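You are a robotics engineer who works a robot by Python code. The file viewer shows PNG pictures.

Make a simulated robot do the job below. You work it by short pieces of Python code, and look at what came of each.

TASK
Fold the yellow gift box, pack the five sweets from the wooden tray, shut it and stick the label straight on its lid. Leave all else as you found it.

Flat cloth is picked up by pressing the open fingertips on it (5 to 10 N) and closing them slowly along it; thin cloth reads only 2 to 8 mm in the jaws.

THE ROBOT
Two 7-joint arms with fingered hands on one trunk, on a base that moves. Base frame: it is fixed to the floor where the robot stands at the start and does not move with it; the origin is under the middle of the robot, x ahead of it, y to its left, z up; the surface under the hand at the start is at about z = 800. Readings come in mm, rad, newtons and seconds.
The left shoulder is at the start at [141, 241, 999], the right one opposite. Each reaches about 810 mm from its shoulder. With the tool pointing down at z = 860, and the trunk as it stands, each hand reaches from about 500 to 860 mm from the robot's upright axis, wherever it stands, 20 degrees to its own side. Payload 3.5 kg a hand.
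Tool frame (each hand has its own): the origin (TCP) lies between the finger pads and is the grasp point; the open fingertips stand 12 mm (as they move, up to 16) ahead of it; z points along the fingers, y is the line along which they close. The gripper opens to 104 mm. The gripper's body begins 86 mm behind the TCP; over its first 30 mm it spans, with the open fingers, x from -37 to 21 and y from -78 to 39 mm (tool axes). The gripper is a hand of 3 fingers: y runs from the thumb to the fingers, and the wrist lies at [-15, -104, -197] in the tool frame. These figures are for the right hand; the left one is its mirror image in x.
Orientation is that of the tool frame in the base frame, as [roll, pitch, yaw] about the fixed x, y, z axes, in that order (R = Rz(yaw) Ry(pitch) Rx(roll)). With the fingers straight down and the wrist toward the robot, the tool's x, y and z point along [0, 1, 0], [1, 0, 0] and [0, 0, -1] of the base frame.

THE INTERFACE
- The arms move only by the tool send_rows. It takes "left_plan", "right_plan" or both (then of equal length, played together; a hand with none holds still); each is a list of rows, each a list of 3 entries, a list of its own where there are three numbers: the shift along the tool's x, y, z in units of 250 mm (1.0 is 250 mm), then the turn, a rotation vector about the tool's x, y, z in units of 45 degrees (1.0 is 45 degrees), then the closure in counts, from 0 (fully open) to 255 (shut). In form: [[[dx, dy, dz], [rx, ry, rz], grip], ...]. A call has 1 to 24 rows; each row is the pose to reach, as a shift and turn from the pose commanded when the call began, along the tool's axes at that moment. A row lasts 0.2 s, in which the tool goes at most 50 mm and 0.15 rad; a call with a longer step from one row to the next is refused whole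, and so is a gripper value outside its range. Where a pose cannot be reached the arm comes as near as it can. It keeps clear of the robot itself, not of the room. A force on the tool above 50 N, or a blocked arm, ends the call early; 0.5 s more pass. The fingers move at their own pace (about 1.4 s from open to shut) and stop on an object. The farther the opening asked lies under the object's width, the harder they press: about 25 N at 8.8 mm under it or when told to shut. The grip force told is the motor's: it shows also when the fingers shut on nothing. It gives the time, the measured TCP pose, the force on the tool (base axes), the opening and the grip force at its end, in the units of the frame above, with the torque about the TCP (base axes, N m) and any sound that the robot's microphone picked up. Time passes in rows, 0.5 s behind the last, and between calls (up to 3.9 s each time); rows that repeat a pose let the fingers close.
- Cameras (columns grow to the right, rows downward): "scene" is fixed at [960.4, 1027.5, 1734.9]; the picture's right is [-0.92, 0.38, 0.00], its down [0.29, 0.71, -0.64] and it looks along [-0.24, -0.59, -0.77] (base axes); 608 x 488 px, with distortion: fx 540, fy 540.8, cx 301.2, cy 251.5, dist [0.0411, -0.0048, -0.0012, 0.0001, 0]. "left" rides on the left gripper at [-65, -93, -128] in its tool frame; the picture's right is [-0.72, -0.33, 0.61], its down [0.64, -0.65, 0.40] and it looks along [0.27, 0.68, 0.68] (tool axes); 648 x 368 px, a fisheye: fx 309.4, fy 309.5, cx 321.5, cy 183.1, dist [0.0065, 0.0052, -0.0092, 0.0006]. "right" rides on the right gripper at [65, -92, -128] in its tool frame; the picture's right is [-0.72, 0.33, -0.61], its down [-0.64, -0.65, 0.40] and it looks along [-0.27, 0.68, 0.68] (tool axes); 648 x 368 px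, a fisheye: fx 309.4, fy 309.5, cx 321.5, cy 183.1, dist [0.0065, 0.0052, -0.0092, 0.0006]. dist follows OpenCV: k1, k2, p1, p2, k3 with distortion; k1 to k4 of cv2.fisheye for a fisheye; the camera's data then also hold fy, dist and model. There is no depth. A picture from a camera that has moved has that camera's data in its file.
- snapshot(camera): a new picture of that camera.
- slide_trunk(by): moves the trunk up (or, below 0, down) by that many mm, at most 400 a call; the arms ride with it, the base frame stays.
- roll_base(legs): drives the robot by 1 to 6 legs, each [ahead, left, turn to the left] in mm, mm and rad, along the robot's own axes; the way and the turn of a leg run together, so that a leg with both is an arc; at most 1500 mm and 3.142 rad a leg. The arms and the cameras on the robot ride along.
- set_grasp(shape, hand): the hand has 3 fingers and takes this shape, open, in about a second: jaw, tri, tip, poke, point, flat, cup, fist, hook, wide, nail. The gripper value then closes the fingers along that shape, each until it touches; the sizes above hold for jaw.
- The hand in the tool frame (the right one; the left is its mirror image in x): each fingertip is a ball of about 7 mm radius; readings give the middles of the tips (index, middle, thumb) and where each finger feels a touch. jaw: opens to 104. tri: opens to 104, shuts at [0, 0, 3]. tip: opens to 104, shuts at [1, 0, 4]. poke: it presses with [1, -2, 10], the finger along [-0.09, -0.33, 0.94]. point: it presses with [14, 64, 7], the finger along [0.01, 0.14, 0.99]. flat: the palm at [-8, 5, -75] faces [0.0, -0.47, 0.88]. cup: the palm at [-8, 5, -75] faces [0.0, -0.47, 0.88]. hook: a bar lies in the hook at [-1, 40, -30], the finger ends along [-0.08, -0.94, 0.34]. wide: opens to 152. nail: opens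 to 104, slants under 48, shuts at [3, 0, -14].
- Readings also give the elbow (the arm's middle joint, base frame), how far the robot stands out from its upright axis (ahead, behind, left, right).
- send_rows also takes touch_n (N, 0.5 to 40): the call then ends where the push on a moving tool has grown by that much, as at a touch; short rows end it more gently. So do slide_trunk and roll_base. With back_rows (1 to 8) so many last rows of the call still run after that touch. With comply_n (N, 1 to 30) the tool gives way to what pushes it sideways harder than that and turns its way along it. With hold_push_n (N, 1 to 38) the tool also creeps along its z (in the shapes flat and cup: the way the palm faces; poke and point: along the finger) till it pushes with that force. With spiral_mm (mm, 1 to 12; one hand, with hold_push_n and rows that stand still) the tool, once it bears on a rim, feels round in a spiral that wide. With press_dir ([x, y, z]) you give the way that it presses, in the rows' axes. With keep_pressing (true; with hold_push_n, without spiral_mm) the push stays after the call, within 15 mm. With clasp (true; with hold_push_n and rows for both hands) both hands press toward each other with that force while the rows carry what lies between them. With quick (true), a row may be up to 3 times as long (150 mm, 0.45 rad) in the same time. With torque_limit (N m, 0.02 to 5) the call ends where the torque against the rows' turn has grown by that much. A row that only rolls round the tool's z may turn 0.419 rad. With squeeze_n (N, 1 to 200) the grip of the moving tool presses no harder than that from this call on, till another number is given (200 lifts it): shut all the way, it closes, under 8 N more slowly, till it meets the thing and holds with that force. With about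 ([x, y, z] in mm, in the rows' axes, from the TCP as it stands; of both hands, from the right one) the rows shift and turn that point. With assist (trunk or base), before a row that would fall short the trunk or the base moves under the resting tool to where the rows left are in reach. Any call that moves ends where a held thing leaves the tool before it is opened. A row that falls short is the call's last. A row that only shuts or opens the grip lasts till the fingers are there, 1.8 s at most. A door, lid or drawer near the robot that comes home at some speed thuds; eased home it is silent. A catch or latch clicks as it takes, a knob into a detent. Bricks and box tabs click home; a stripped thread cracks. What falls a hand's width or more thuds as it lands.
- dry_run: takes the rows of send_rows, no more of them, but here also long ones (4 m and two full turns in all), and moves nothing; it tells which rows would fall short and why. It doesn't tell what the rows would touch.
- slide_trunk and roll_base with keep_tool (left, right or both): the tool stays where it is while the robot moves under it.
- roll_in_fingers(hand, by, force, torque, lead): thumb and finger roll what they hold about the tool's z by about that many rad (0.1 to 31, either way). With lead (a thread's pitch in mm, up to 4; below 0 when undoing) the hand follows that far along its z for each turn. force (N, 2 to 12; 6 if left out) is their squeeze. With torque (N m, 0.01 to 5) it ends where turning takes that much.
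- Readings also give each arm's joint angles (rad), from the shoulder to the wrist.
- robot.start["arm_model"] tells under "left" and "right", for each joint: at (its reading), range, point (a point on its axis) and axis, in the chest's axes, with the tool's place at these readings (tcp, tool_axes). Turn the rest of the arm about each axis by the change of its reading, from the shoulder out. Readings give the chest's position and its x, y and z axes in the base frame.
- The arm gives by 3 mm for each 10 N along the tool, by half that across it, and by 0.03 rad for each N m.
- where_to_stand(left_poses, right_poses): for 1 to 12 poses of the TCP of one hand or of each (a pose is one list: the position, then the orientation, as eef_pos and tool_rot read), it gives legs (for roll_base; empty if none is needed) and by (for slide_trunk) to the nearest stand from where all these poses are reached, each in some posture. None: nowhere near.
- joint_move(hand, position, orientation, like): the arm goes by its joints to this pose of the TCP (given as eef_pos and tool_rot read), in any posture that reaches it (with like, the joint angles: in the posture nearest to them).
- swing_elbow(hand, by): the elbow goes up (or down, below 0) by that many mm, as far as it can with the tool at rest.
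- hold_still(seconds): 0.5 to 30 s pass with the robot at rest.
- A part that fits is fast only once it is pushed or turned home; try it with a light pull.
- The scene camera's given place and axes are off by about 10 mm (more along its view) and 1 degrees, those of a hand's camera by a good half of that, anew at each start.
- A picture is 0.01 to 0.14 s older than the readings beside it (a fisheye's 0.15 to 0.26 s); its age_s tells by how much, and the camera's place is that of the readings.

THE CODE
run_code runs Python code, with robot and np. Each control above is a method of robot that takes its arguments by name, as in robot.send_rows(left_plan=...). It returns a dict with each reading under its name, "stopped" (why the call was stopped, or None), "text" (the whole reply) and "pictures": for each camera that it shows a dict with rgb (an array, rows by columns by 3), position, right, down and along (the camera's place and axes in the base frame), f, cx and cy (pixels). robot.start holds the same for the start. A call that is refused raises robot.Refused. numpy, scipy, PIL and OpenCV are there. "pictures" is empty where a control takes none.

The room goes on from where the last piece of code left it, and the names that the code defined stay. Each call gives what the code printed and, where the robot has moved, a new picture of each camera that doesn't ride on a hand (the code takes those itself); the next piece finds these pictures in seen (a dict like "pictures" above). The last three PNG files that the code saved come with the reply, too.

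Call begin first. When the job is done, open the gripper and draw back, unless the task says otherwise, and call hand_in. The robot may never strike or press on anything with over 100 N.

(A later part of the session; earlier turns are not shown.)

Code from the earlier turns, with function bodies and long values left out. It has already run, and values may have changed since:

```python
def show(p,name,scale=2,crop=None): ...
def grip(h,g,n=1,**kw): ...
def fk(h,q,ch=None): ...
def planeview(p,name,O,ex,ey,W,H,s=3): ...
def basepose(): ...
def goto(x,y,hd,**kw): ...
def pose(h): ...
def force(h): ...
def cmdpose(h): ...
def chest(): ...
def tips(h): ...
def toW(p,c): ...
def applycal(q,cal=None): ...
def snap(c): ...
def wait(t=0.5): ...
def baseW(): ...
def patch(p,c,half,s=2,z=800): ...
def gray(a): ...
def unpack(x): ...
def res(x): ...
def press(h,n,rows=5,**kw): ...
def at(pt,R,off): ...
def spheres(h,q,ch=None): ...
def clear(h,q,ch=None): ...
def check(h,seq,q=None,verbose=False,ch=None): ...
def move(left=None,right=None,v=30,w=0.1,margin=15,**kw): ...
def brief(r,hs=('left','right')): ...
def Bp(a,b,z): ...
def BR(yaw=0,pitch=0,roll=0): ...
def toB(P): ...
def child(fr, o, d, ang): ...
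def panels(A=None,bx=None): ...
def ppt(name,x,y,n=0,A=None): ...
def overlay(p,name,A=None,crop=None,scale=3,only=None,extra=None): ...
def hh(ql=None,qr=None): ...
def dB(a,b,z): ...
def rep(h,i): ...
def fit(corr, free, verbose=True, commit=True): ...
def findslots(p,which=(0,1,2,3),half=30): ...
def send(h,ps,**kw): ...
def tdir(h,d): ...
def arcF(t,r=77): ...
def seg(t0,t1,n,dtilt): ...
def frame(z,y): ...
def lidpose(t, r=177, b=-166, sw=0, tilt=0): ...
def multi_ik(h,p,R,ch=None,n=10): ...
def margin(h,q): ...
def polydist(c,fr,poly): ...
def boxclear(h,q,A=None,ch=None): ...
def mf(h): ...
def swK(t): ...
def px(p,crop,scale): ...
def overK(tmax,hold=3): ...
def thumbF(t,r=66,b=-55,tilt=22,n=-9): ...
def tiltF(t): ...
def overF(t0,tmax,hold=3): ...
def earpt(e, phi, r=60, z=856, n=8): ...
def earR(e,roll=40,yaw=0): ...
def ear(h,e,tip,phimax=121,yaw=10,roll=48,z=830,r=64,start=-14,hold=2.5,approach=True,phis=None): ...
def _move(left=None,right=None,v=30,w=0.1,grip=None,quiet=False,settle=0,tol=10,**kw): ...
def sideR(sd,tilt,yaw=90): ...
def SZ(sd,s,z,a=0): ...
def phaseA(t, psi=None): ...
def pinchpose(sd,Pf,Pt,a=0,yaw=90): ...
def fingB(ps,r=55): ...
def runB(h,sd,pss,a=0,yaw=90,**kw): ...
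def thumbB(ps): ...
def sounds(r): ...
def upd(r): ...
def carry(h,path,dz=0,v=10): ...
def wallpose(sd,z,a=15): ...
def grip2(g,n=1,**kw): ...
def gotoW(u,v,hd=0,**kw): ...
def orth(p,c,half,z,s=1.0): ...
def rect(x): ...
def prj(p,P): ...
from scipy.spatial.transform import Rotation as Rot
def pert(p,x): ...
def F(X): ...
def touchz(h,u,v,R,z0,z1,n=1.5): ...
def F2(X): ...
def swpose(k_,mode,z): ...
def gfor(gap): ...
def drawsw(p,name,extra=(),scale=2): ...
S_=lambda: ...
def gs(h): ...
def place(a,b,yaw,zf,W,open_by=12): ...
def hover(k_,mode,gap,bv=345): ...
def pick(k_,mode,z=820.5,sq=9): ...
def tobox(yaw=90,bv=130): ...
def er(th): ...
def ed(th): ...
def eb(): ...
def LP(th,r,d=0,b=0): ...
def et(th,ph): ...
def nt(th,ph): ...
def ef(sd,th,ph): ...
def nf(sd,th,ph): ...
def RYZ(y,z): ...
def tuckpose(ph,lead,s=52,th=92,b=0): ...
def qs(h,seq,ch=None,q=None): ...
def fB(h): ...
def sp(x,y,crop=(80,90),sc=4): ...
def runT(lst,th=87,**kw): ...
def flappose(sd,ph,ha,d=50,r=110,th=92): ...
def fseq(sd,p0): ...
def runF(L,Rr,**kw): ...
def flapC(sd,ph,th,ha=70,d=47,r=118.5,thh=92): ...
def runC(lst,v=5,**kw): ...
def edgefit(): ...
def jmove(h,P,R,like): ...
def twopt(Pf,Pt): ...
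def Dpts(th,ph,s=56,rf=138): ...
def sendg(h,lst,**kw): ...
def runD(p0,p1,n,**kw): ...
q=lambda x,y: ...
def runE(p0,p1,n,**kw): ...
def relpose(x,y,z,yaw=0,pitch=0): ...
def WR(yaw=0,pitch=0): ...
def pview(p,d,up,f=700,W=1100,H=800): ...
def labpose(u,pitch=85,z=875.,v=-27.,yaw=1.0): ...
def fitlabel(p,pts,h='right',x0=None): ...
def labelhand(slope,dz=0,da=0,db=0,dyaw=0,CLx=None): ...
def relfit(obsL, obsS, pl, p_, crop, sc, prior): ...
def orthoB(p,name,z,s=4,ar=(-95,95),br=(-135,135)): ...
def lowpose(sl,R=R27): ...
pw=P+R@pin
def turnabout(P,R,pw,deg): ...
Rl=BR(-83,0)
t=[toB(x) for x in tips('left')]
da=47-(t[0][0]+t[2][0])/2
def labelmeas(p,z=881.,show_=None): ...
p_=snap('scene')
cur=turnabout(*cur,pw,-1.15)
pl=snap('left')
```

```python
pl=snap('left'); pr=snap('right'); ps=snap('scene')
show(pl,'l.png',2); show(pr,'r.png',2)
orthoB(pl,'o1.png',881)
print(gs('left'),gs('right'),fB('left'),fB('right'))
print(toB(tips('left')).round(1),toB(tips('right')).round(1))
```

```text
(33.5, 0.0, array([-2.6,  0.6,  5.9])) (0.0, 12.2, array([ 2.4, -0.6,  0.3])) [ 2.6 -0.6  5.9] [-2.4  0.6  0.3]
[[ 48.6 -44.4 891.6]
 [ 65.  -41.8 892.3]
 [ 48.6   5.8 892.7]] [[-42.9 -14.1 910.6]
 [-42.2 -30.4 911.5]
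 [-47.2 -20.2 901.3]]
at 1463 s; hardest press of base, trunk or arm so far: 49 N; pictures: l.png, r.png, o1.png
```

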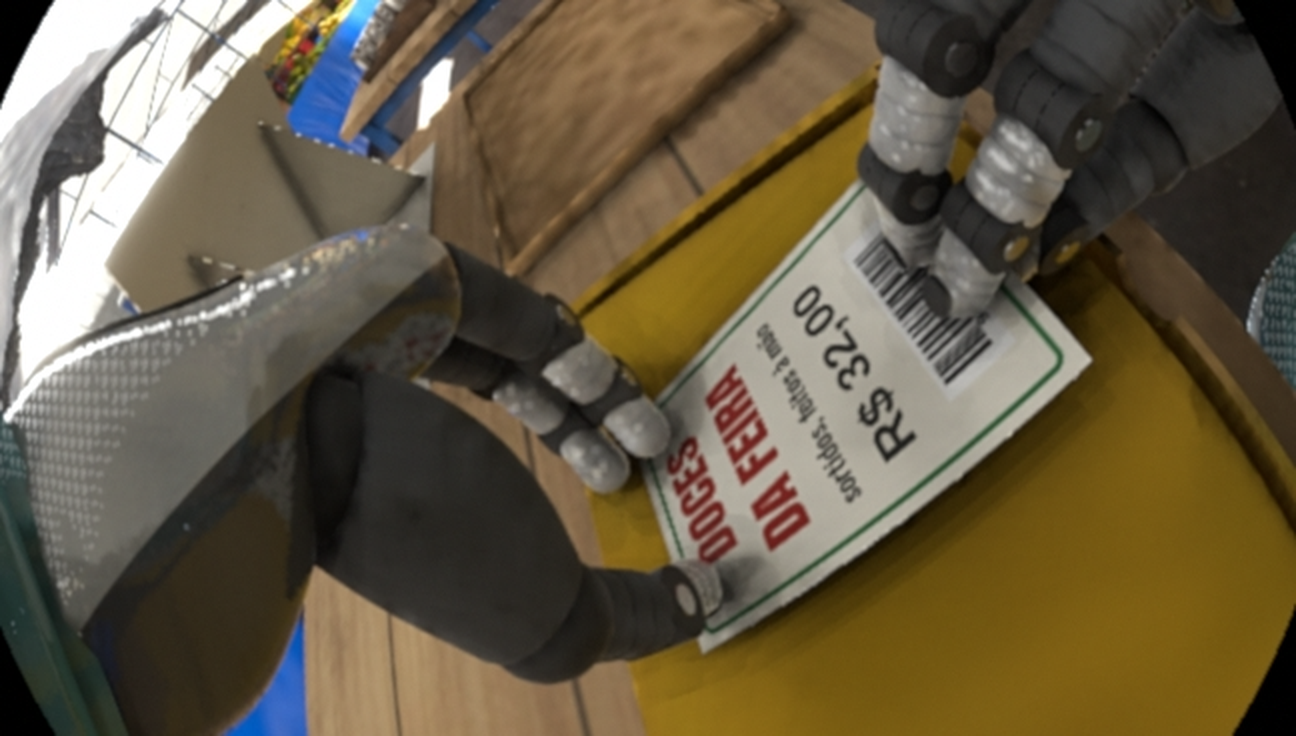

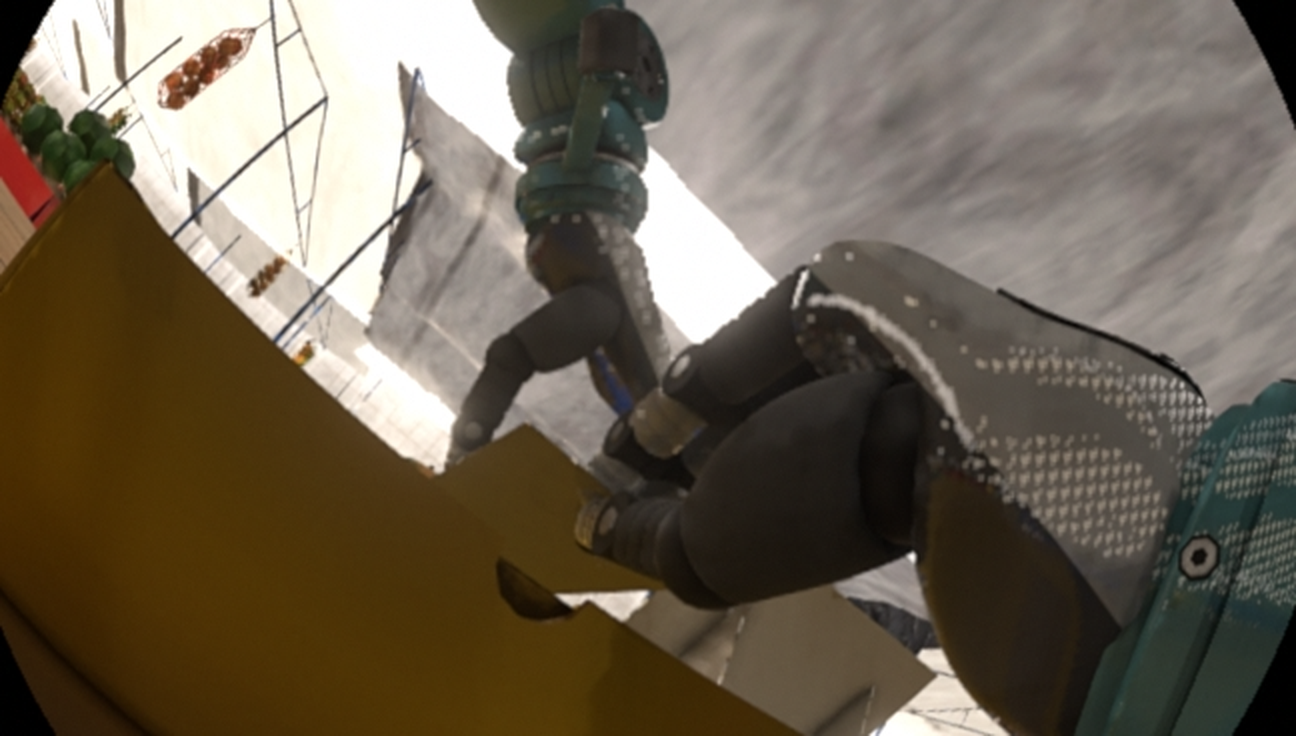

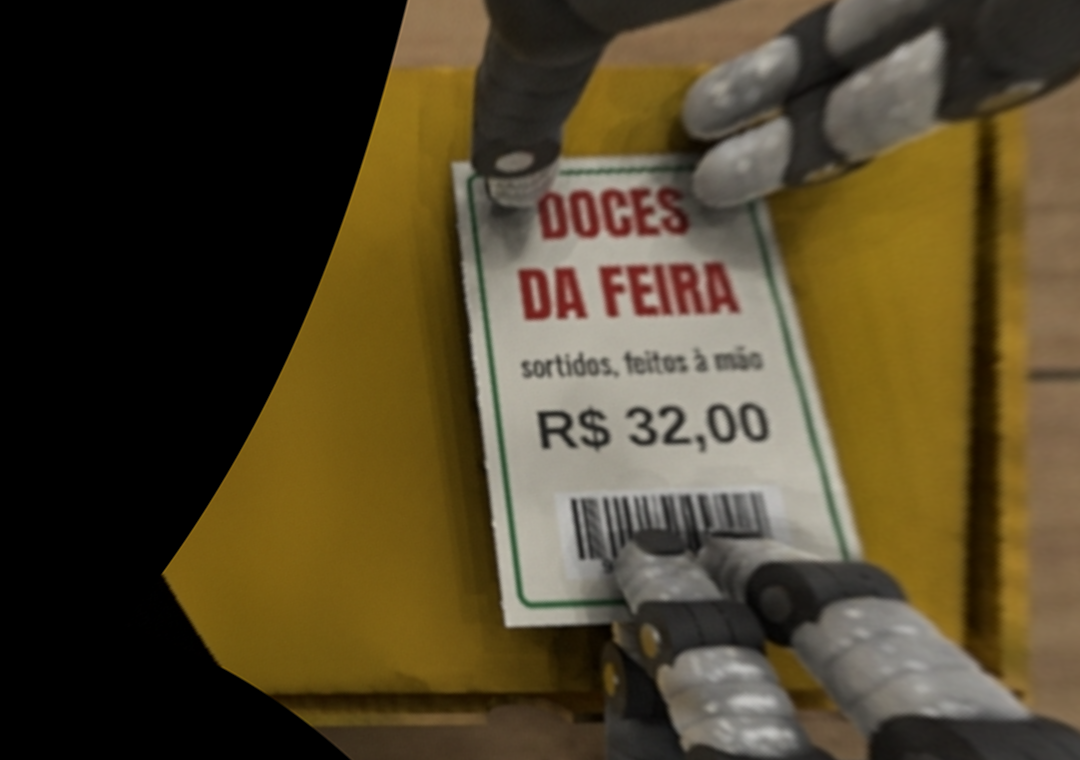

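```python
def edge(im,p0,p1,ch,half=8,n=40):
    # sub-pixel edge along a guessed segment; ch: function of rgb
    from scipy.ndimage import map_coordinates,gaussian_filter
    G=gaussian_filter(ch(im.astype(float)),1.2); p0=np.array(p0,float);p1=np.array(p1,float)
    d=(p1-p0)/np.linalg.norm(p1-p0); nn=np.array([-d[1],d[0]]); pts=[]
    for t in np.linspace(0,1,n):
        c=p0+t*(p1-p0); s=np.arange(-half,half+.01,.25); q=c+s[:,None]*nn
        v=map_coordinates(G,[q[:,1],q[:,0]],order=1); g=np.abs(np.gradient(v)); k=g.argmax(); w=np.clip(g-0.6*g[k],0,None)*(np.abs(s-s[k])<4)
        pts.append(c+(w@s/w.sum())*nn)
    pts=np.array(pts); m=pts.mean(0); u=np.linalg.svd(pts-m)[2][0]; u*=np.sign(u@d)
    return round(float(np.degrees(np.arctan2(-u[1],u[0]))),2),m.round(1),round(float(np.std((pts-m)@[-u[1],u[0]])),2)
blue=lambda a:a[...,2]
im=orthoB(pl,None,881)
print(edge(im,(570,158),(685,153),blue,5),edge(im,(395,68),(465,67),blue),edge(im,(610,66),(680,66),blue))
P,R=cmdpose('right'); print(np.abs(P-cur[0]).round(1))
cur=turnabout(P,R,Bp(48,-19,882),-1.5)
move(right=cur,v=2,quiet=True); wait(0.6)
print(fB('left'),fB('right'),toB(tips('right')).round(1))
pl=snap('left'); im=orthoB(pl,'o1.png',881)
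```

```text
(2.35, array([627.5, 155.4]), 0.27) (-2.37, array([430. ,  68.5]), 0.83) (0.87, array([645. ,  67.1]), 0.32)
[1.6 0.9 0.4]
[2.6 0.6 5.4] [-1.9  0.  -0.1] [[-41.6 -13.3 910.6]
 [-41.3 -29.6 911.4]
 [-46.1 -19.3 901.3]]
at 1464 s; hardest press of base, trunk or arm so far: 49 N; pictures: scene, o1.png
```

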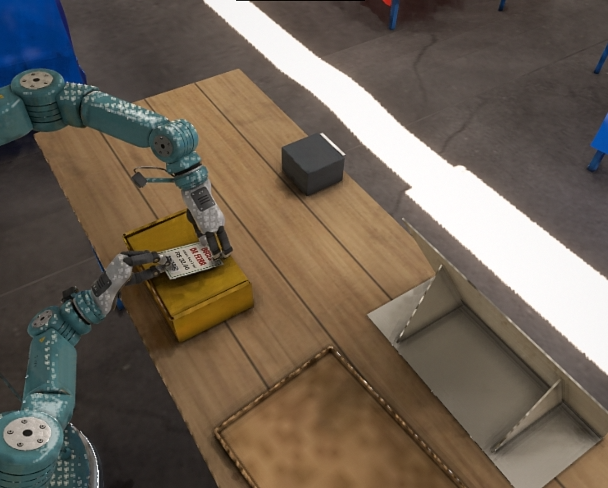

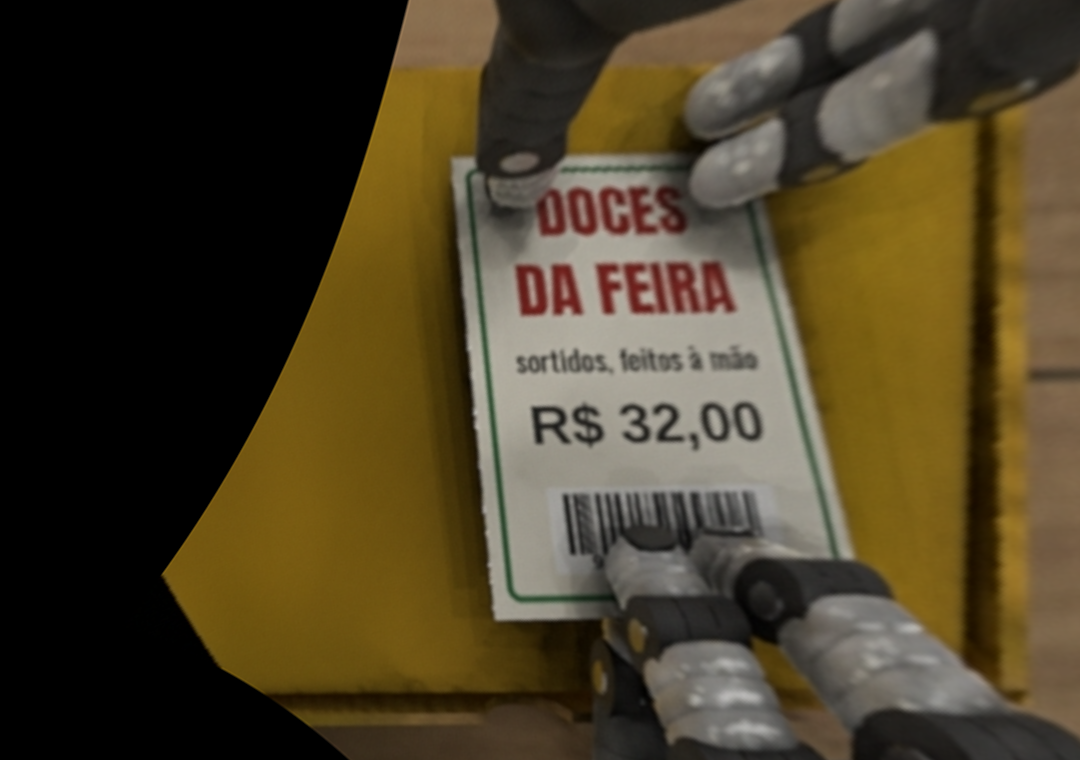

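```python
print(edge(im,(572,156),(685,153),blue,5),edge(im,(452,157),(472,157),blue,5),edge(im,(395,68),(470,67),blue),edge(im,(615,66),(680,66),blue))
P,R=cmdpose('right')
th0=tips('right')[2].copy()
g=gfor(9); print(g)
sendg('right',[((P+R@np.array([0,2.5,0]),R),255),((P+R@np.array([0,4.5,0]),R),g),((P+R@np.array([0,4.5,0]),R),g)])
print(gs('right'),fB('left'),fB('right'),toB(tips('right')).round(1))
pl=snap('left'); im=orthoB(pl,'o1.png',881); pr=snap('right'); show(pr,'r.png',2)
```

```text
(1.31, array([628.5, 153.9]), 0.24) (1.09, array([462. , 156.6]), 0.09) (-1.6, array([432.5,  68.1]), 0.44) (-0.42, array([647.5,  67. ]), 0.62)
230
(6.9, 0.1, array([ 1.4,  0.4, -1.4])) [ 1.1 -0.1  5.4] [-1.4 -0.4 -1.4] [[-39.2 -10.9 919.5]
 [-38.3 -28.6 920.2]
 [-46.2 -17.7 899.7]]
at 1466 s; hardest press of base, trunk or arm so far: 49 N; pictures: scene, o1.png, r.png
```

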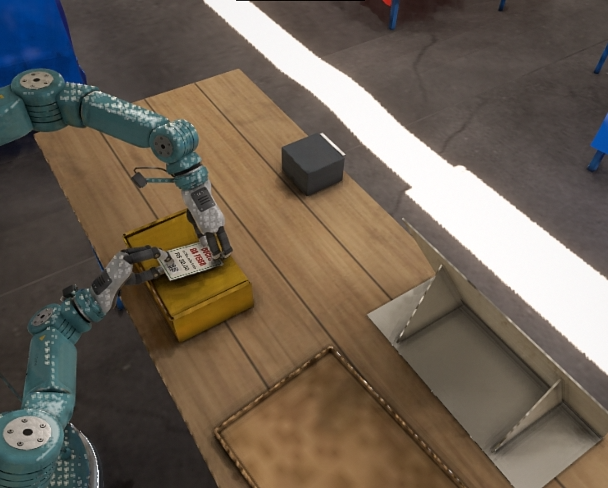

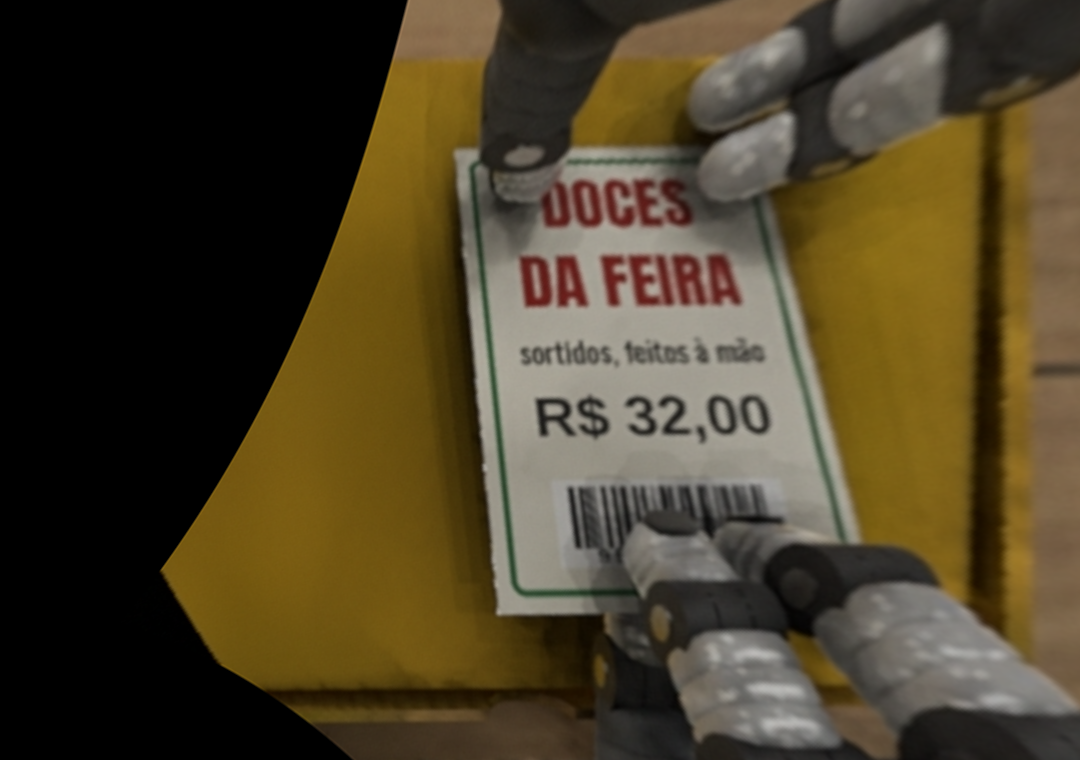

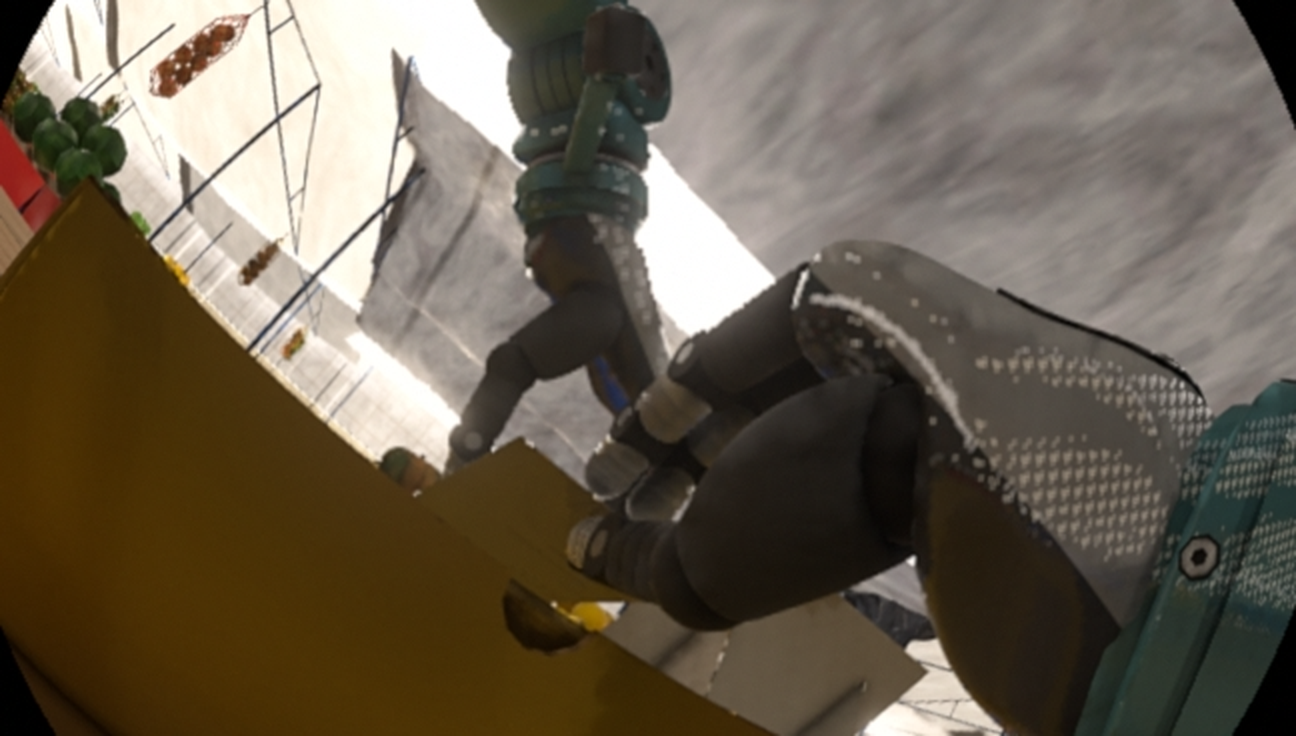

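```python
P,R=cmdpose('right'); Pm,Rm=pose('right')
th=tips('right')[2]; tl=Rm.T@(th-Pm); print(tl.round(1),(toB(P)-toB(Pm)).round(1))
print(np.degrees(np.arccos(-R[2,2])))
ax=dB(0,1,0)
lst=[]
for i,k in enumerate(np.linspace(0,1,9)[1:]):
    Q=Rot.from_rotvec(ax*np.radians(17*k)).as_matrix()   # +b axis turn tips z downward
    gap=7+9*k
    Rn=Q@R; thn=P+R@tl+dB(-1.0*k,0,-7.5*k**1.3)
    tln=tl+np.array([0,-(gap-7)/2,0])
    lst.append(((thn-Rn@tln,Rn),gfor(gap+2)))
print(np.degrees(np.arccos(-lst[-1][0][1][2,2])))
wv,err,q=check('right',[l[0] for l in lst]); print(wv,err)
```

```text
[  0.1 -11.9   3.3] [0. 0. 0.]
69.13423921811658
52.135383114637285
(np.float64(79.0214985984743), 'cam/table') 0.0014163994633840083
at 1466 s; hardest press of base, trunk or arm so far: 49 N; pictures: none, as the robot has not moved
```

```python
r=sendg('right',lst+[lst[-1]],touch_n=4); print(r['stopped'])
print(gs('right'),fB('left'),fB('right'),toB(tips('right')).round(1),S_().get('right_touch'))
pl=snap('left'); im=orthoB(pl,'o1.png',881); pr=snap('right'); show(pr,'r.png',2)
print(r['text'])
```

```text
None
(17.5, 0.2, array([0.9, 0.6, 0.1])) [0.5 0.4 4.9] [-0.9 -0.6  0.1] [[-26.3 -10.2 916.5]
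 [-25.3 -26.6 917. ]
 [-48.2 -17.1 890.8]] [None, None, [0.7, -14.6, -6.5]]
time: 1468.5
left_eef_pos: [858.2, 297.6, 896.1]
left_tool_rot: [-3.138, 0.0, -2.85]
left_contact_force: [-0.4, -0.5, 4.9]
left_ft_torque: [0.1, -0.02, 0.02]
left_finger_gap: 32.3
left_grasp_force: 0.0
left_shape: jaw
left_fingertips: [[-6.0, 24.6, 4.2], [11.0, 24.1, 3.2], [-0.2, -23.7, 3.0]]
left_touch: [[-9.6, 25.1, 12.5], -, [-3.5, -28.0, 11.9]]
left_joint angles: [1.726, 0.771, -1.574, 1.372, 1.859, -0.953, -0.539]
left_elbow: [1076.7, 2.5, 1106.0]
right_eef_pos: [945.9, 311.4, 906.5]
right_tool_rot: [2.231, 0.01, -1.378]
right_contact_force: [0.8, 0.8, 0.1]
right_ft_torque: [-0.01, -0.02, 0.0]
right_finger_gap: 17.5
right_grasp_force: 0.2
right_shape: jaw
right_fingertips: [[5.5, 16.1, 4.3], [-10.9, 16.8, 4.7], [-0.7, -17.8, 2.7]]
right_touch: [-, -, [0.7, -14.6, -6.5]]
right_joint angles: [1.379, 0.014, -1.78, 1.712, -0.449, -1.332, 1.702]
right_elbow: [1197.9, 639.1, 996.5]
right joints allow a turn about the tool's z of: [1.396, -3.665]
trunk travel left (down, up): [-216.0, 538.0]
robot x, y, heading: [1502.2, 339.6, 2.889]
stands out: [663.0, 240.0, 494.0, 298.0]
chest position: [1431.8, 359.3, 1122.3]
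chest axes: [[-0.9494, 0.2389, -0.204], [-0.244, -0.9698, 0.0001], [-0.1978, 0.0499, 0.979]]
hardest press of base, trunk or arm so far: 49 N
stops so far: 1
at 1468 s; hardest press of base, trunk or arm so far: 49 N; pictures: scene, o1.png, r.png
```

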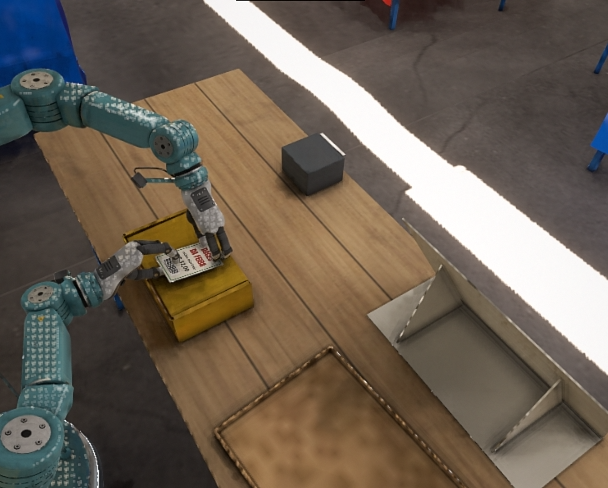

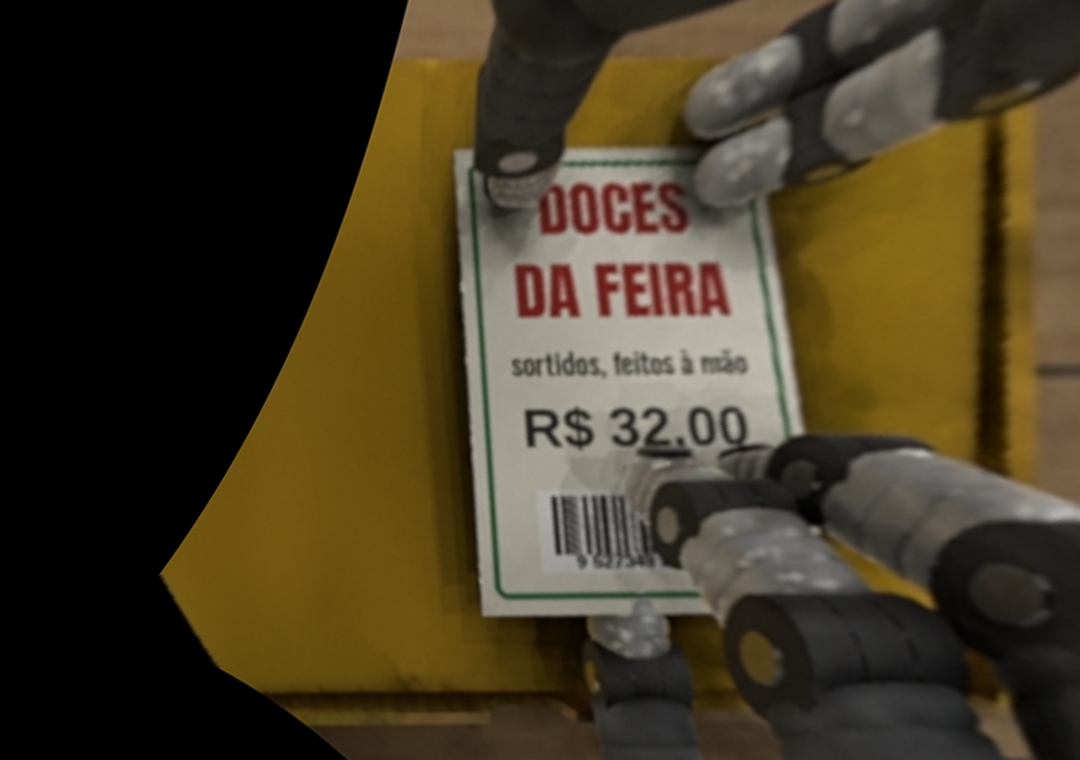

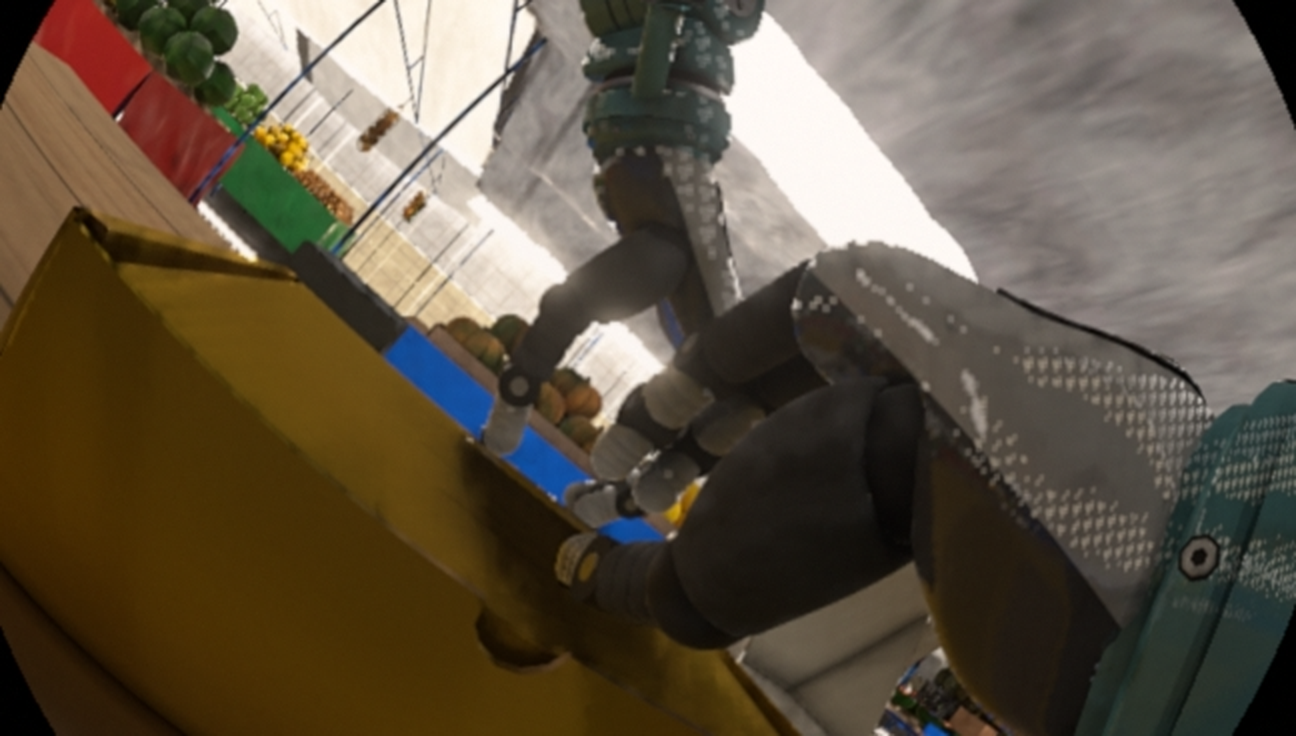

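```python
P,R=cmdpose('right')
r=move(right=(P+dB(-22,0,0),R),v=1.5,quiet=True); print(r['stopped'],[l for l in r['text'].split('\n') if 'sound' in l or 'hear' in l])
print(gs('right'),fB('left'),fB('right'),toB(tips('right')).round(1),S_().get('right_touch'))
pl=snap('left'); im=orthoB(pl,'o1.png',881); pr=snap('right'); show(pr,'r.png',2)
```

```text
None []
(18.5, 0.1, array([ 0.7, -0.2, -0.3])) [ 0.3 -0.6  0.8] [-0.7  0.2 -0.3] [[-46.4 -11.2 915.5]
 [-45.3 -27.6 916. ]
 [-67.7 -17.5 890.9]] None
at 1472 s; hardest press of base, trunk or arm so far: 49 N; pictures: scene, o1.png, r.png
```

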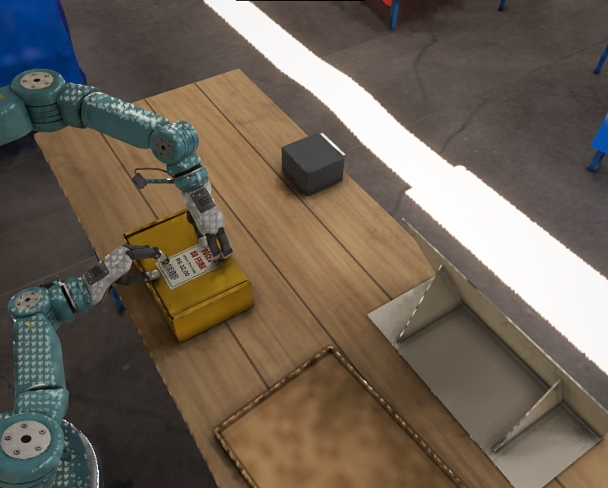

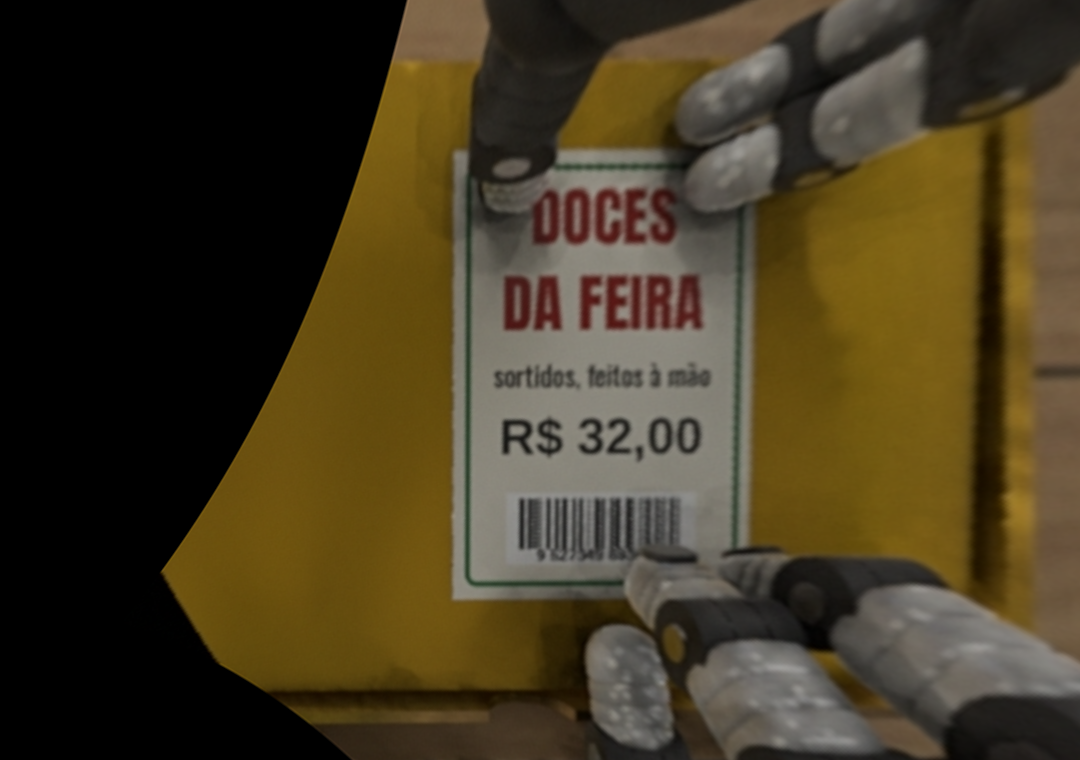

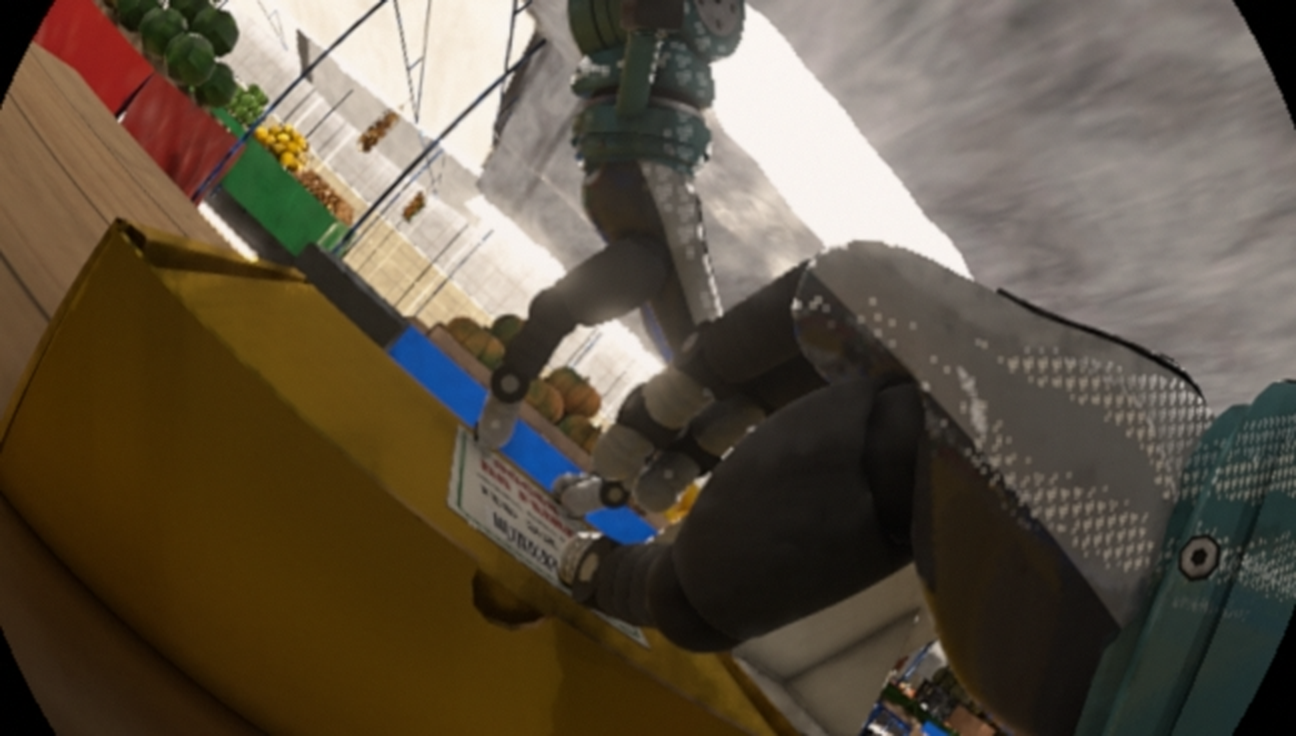

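```python
P,R=cmdpose('right')
move(right=[(P+dB(-10,0,25),R),(P+dB(-80,-40,90),R)],v=15,quiet=True)
pl=snap('left'); im=orthoB(pl,'o1.png',881)
green=lambda a:a[...,0]
print('label far',edge(im,(565,150),(675,149),blue,5),'near',edge(im,(460,599),(740,598),blue,5),'left',edge(im,(453,590),(453,230),blue,5),'right',edge(im,(750,590),(755,230),blue,5))
print('lid front',edge(im,(280,692),(900,688),green,6),'rear',edge(im,(395,61),(470,61),blue),edge(im,(610,60),(690,60),blue))
r=press('left',10,8); print(fB('left'),toB(tips('left')).round(1)); print(r['text'][-400:])
```

```text
label far (0.12, array([620. , 149.2]), 0.14) near (0.32, array([600. , 598.7]), 0.11) left (89.86, array([452., 410.]), 0.36) right (88.91, array([750.5, 410. ]), 0.16)
lid front (0.38, array([590. , 688.2]), 0.45) rear (3.04, array([432.5,  62.9]), 0.84) (2.06, array([650. ,  61.5]), 0.63)
[-2.   1.4  9.6] [[ 47.3 -41.2 887.5]
 [ 64.2 -38.9 888. ]
 [ 47.9   7.5 888.6]]
027.4]
left joints allow a turn about the tool's z of: [0.873, -3.142]
trunk travel left (down, up): [-216.0, 538.0]
robot x, y, heading: [1502.2, 339.6, 2.889]
stands out: [663.0, 240.0, 493.0, 344.0]
chest position: [1431.8, 358.4, 1123.2]
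chest axes: [[-0.9495, 0.2389, -0.2032], [-0.244, -0.9698, 0.0002], [-0.197, 0.0498, 0.9791]]
hardest press of base, trunk or arm so far: 49 N
stops so far: 1
at 1476 s; hardest press of base, trunk or arm so far: 49 N; pictures: scene, o1.png
```

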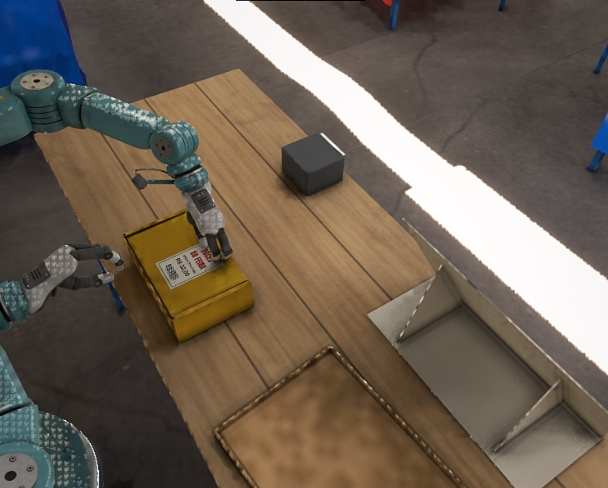

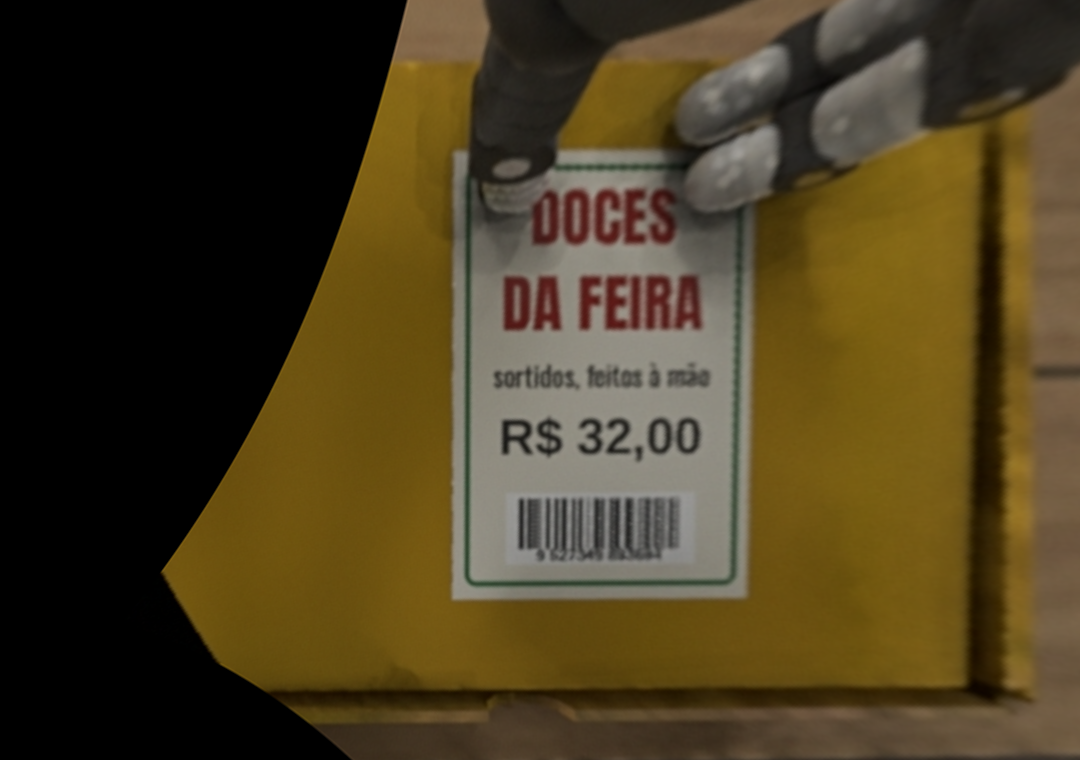

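```python
def dab(a,b=-17,N=9,zmin=884,dwell=1.5):
    P,R=cmdpose('left'); Pb=toB(P)
    move(left=[(Bp(Pb[0],Pb[1],903),R),(Bp(a,b,903),R),(Bp(a,b,898),R)],v=10,quiet=True)
    r=move(left=(Bp(a,b,zmin),R),v=1.5,quiet=True,touch_n=N)
    wait(dwell)
    print(a,b,r['stopped'],fB('left'),toB(cmdpose('left')[0]).round(1),toB(tips('left')).round(1).tolist(),[l for l in r['text'].split('\n') if 'sound' in l or 'hear' in l])
dab(18)
dab(-5)
pl=snap('left'); show(pl,'l.png',2); pr=snap('right'); show(pr,'r.png',2)
```

```text
18 -17 stopped in row 7 (left hand): the force on the tool changed by as much as was asked; the commanded pose now lies on the row's line, as far along as the tool got [0.1 0.2 2.1] [ 17.5 -16.8 893.2] [[14.0, -40.5, 888.7], [31.4, -39.7, 889.1], [13.2, 7.7, 889.5]] []
-5 -17 stopped in row 9 (left hand): the force on the tool changed by as much as was asked; the commanded pose now lies on the row's line, as far along as the tool got [ 0.1 -1.   0.3] [ -5.1 -17.2 889.5] [[-8.6, -40.9, 885.0], [9.6, -39.4, 885.8], [-7.1, 6.2, 886.8]] []
at 1486 s; hardest press of base, trunk or arm so far: 49 N; pictures: scene, l.png, r.png
```

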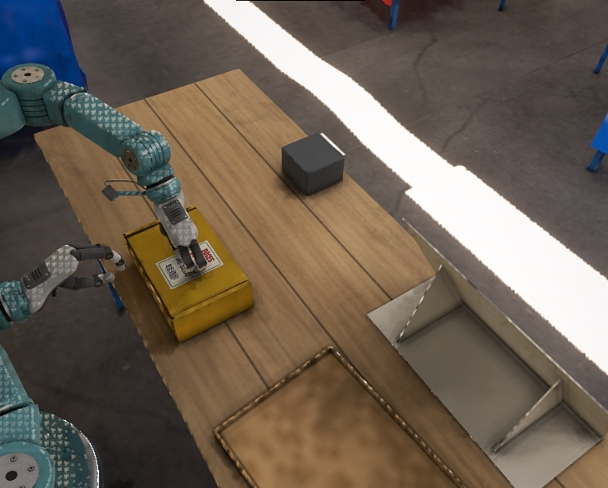

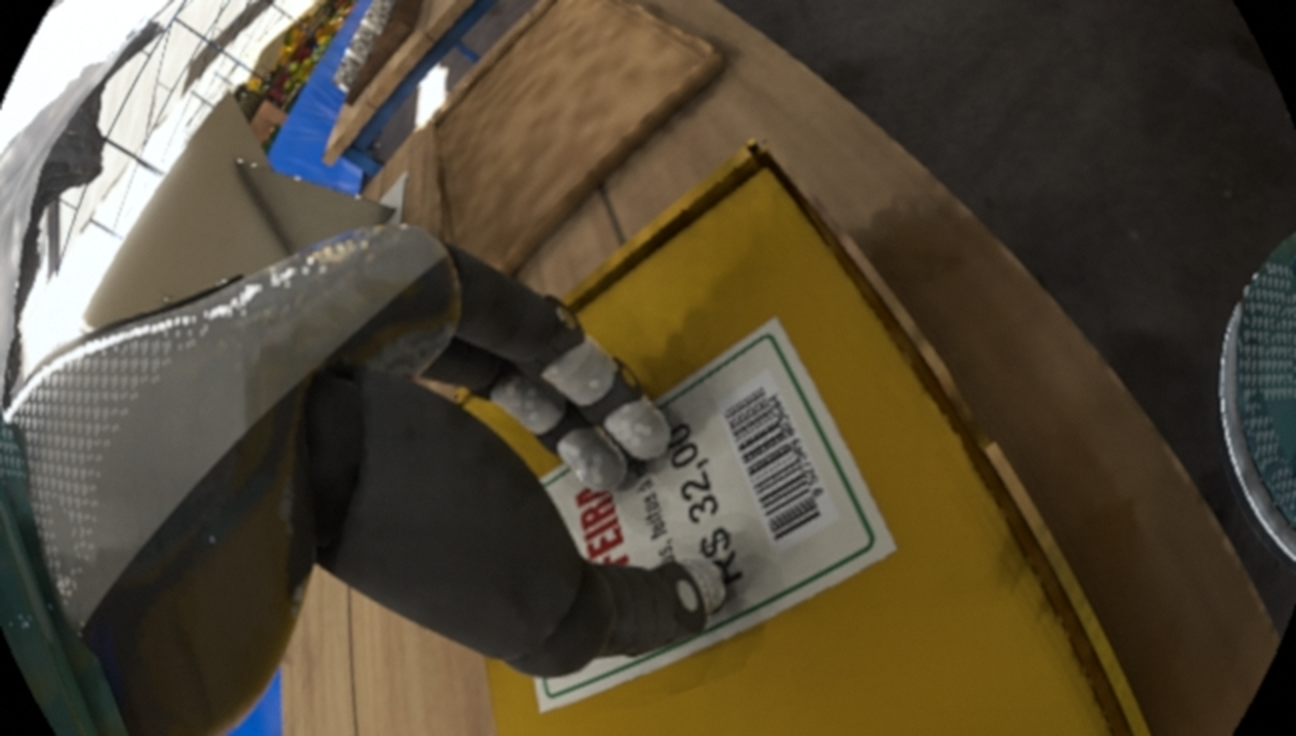

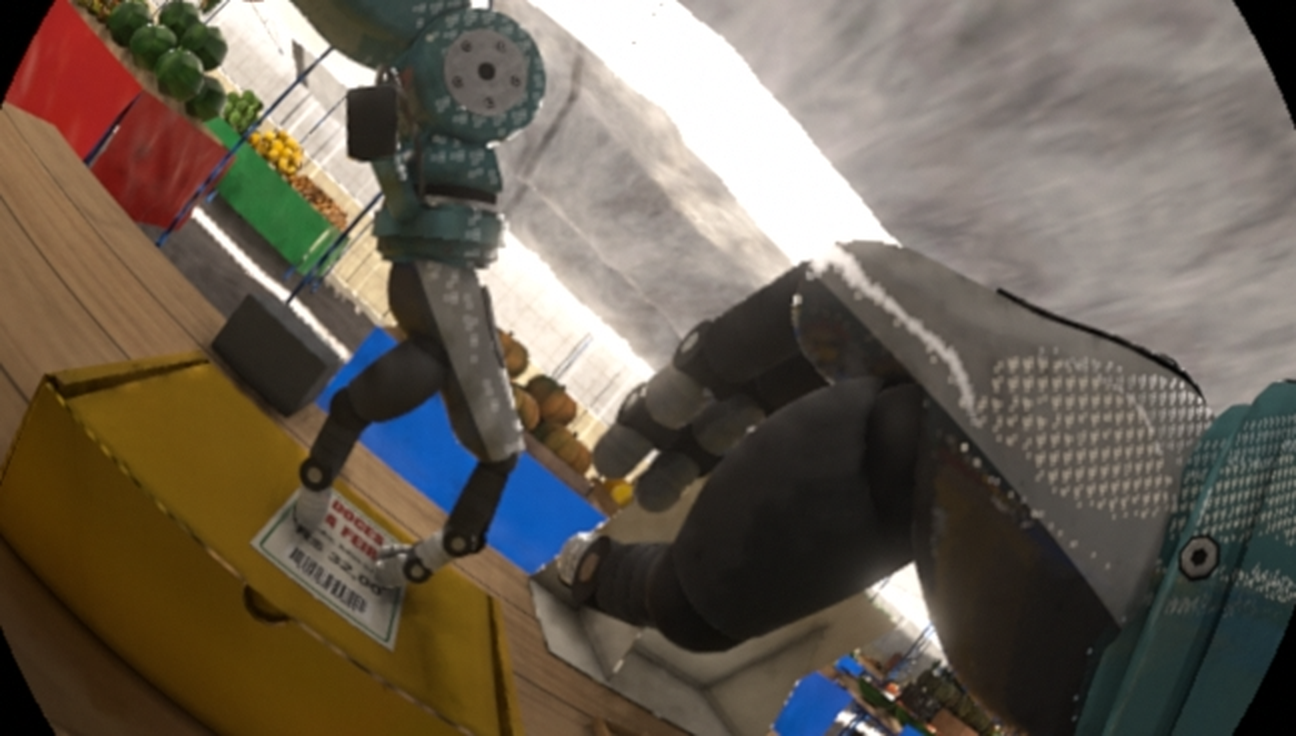

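```python
def steppress(N=8,dz=1.0,n=6,dwell=1.5):
    for i in range(n):
        P,R=cmdpose('left'); move(left=(P+[0,0,-dz],R),v=2,quiet=True); wait(0.5)
        f=fB('left'); print(' ',toB(cmdpose('left')[0]).round(1),toB(pose('left')[0]).round(1),f,toB(tips('left'))[:,2].round(1))
        if f[2]>N: break
    wait(dwell); print('  after',fB('left'))
steppress(8,1.2,5)
pl=snap('left'); show(pl,'l.png',2); pr=snap('right'); show(pr,'r.png',2)
```

```text
[ -5.2 -17.4 889.3] [ -5.2 -17.4 889.3] [-0.3 -0.7  1.3] [884.8 885.1 886.7]
  [ -4.9 -17.1 888.2] [ -5.2 -17.3 889.2] [-1.9 -1.1  3.4] [884.7 885.  886.5]
  [ -4.2 -18.4 888.2] [ -4.5 -18.3 890.3] [-1.9  0.5  6.9] [885.9 886.3 887. ]
  [ -4.  -18.3 887.2] [ -4.1 -18.5 890.3] [ 0.  -1.  10.5] [885.9 886.3 887.2]
  after [-1.1  0.7 12.6]
at 1492 s; hardest press of base, trunk or arm so far: 49 N; pictures: scene, l.png, r.png
```

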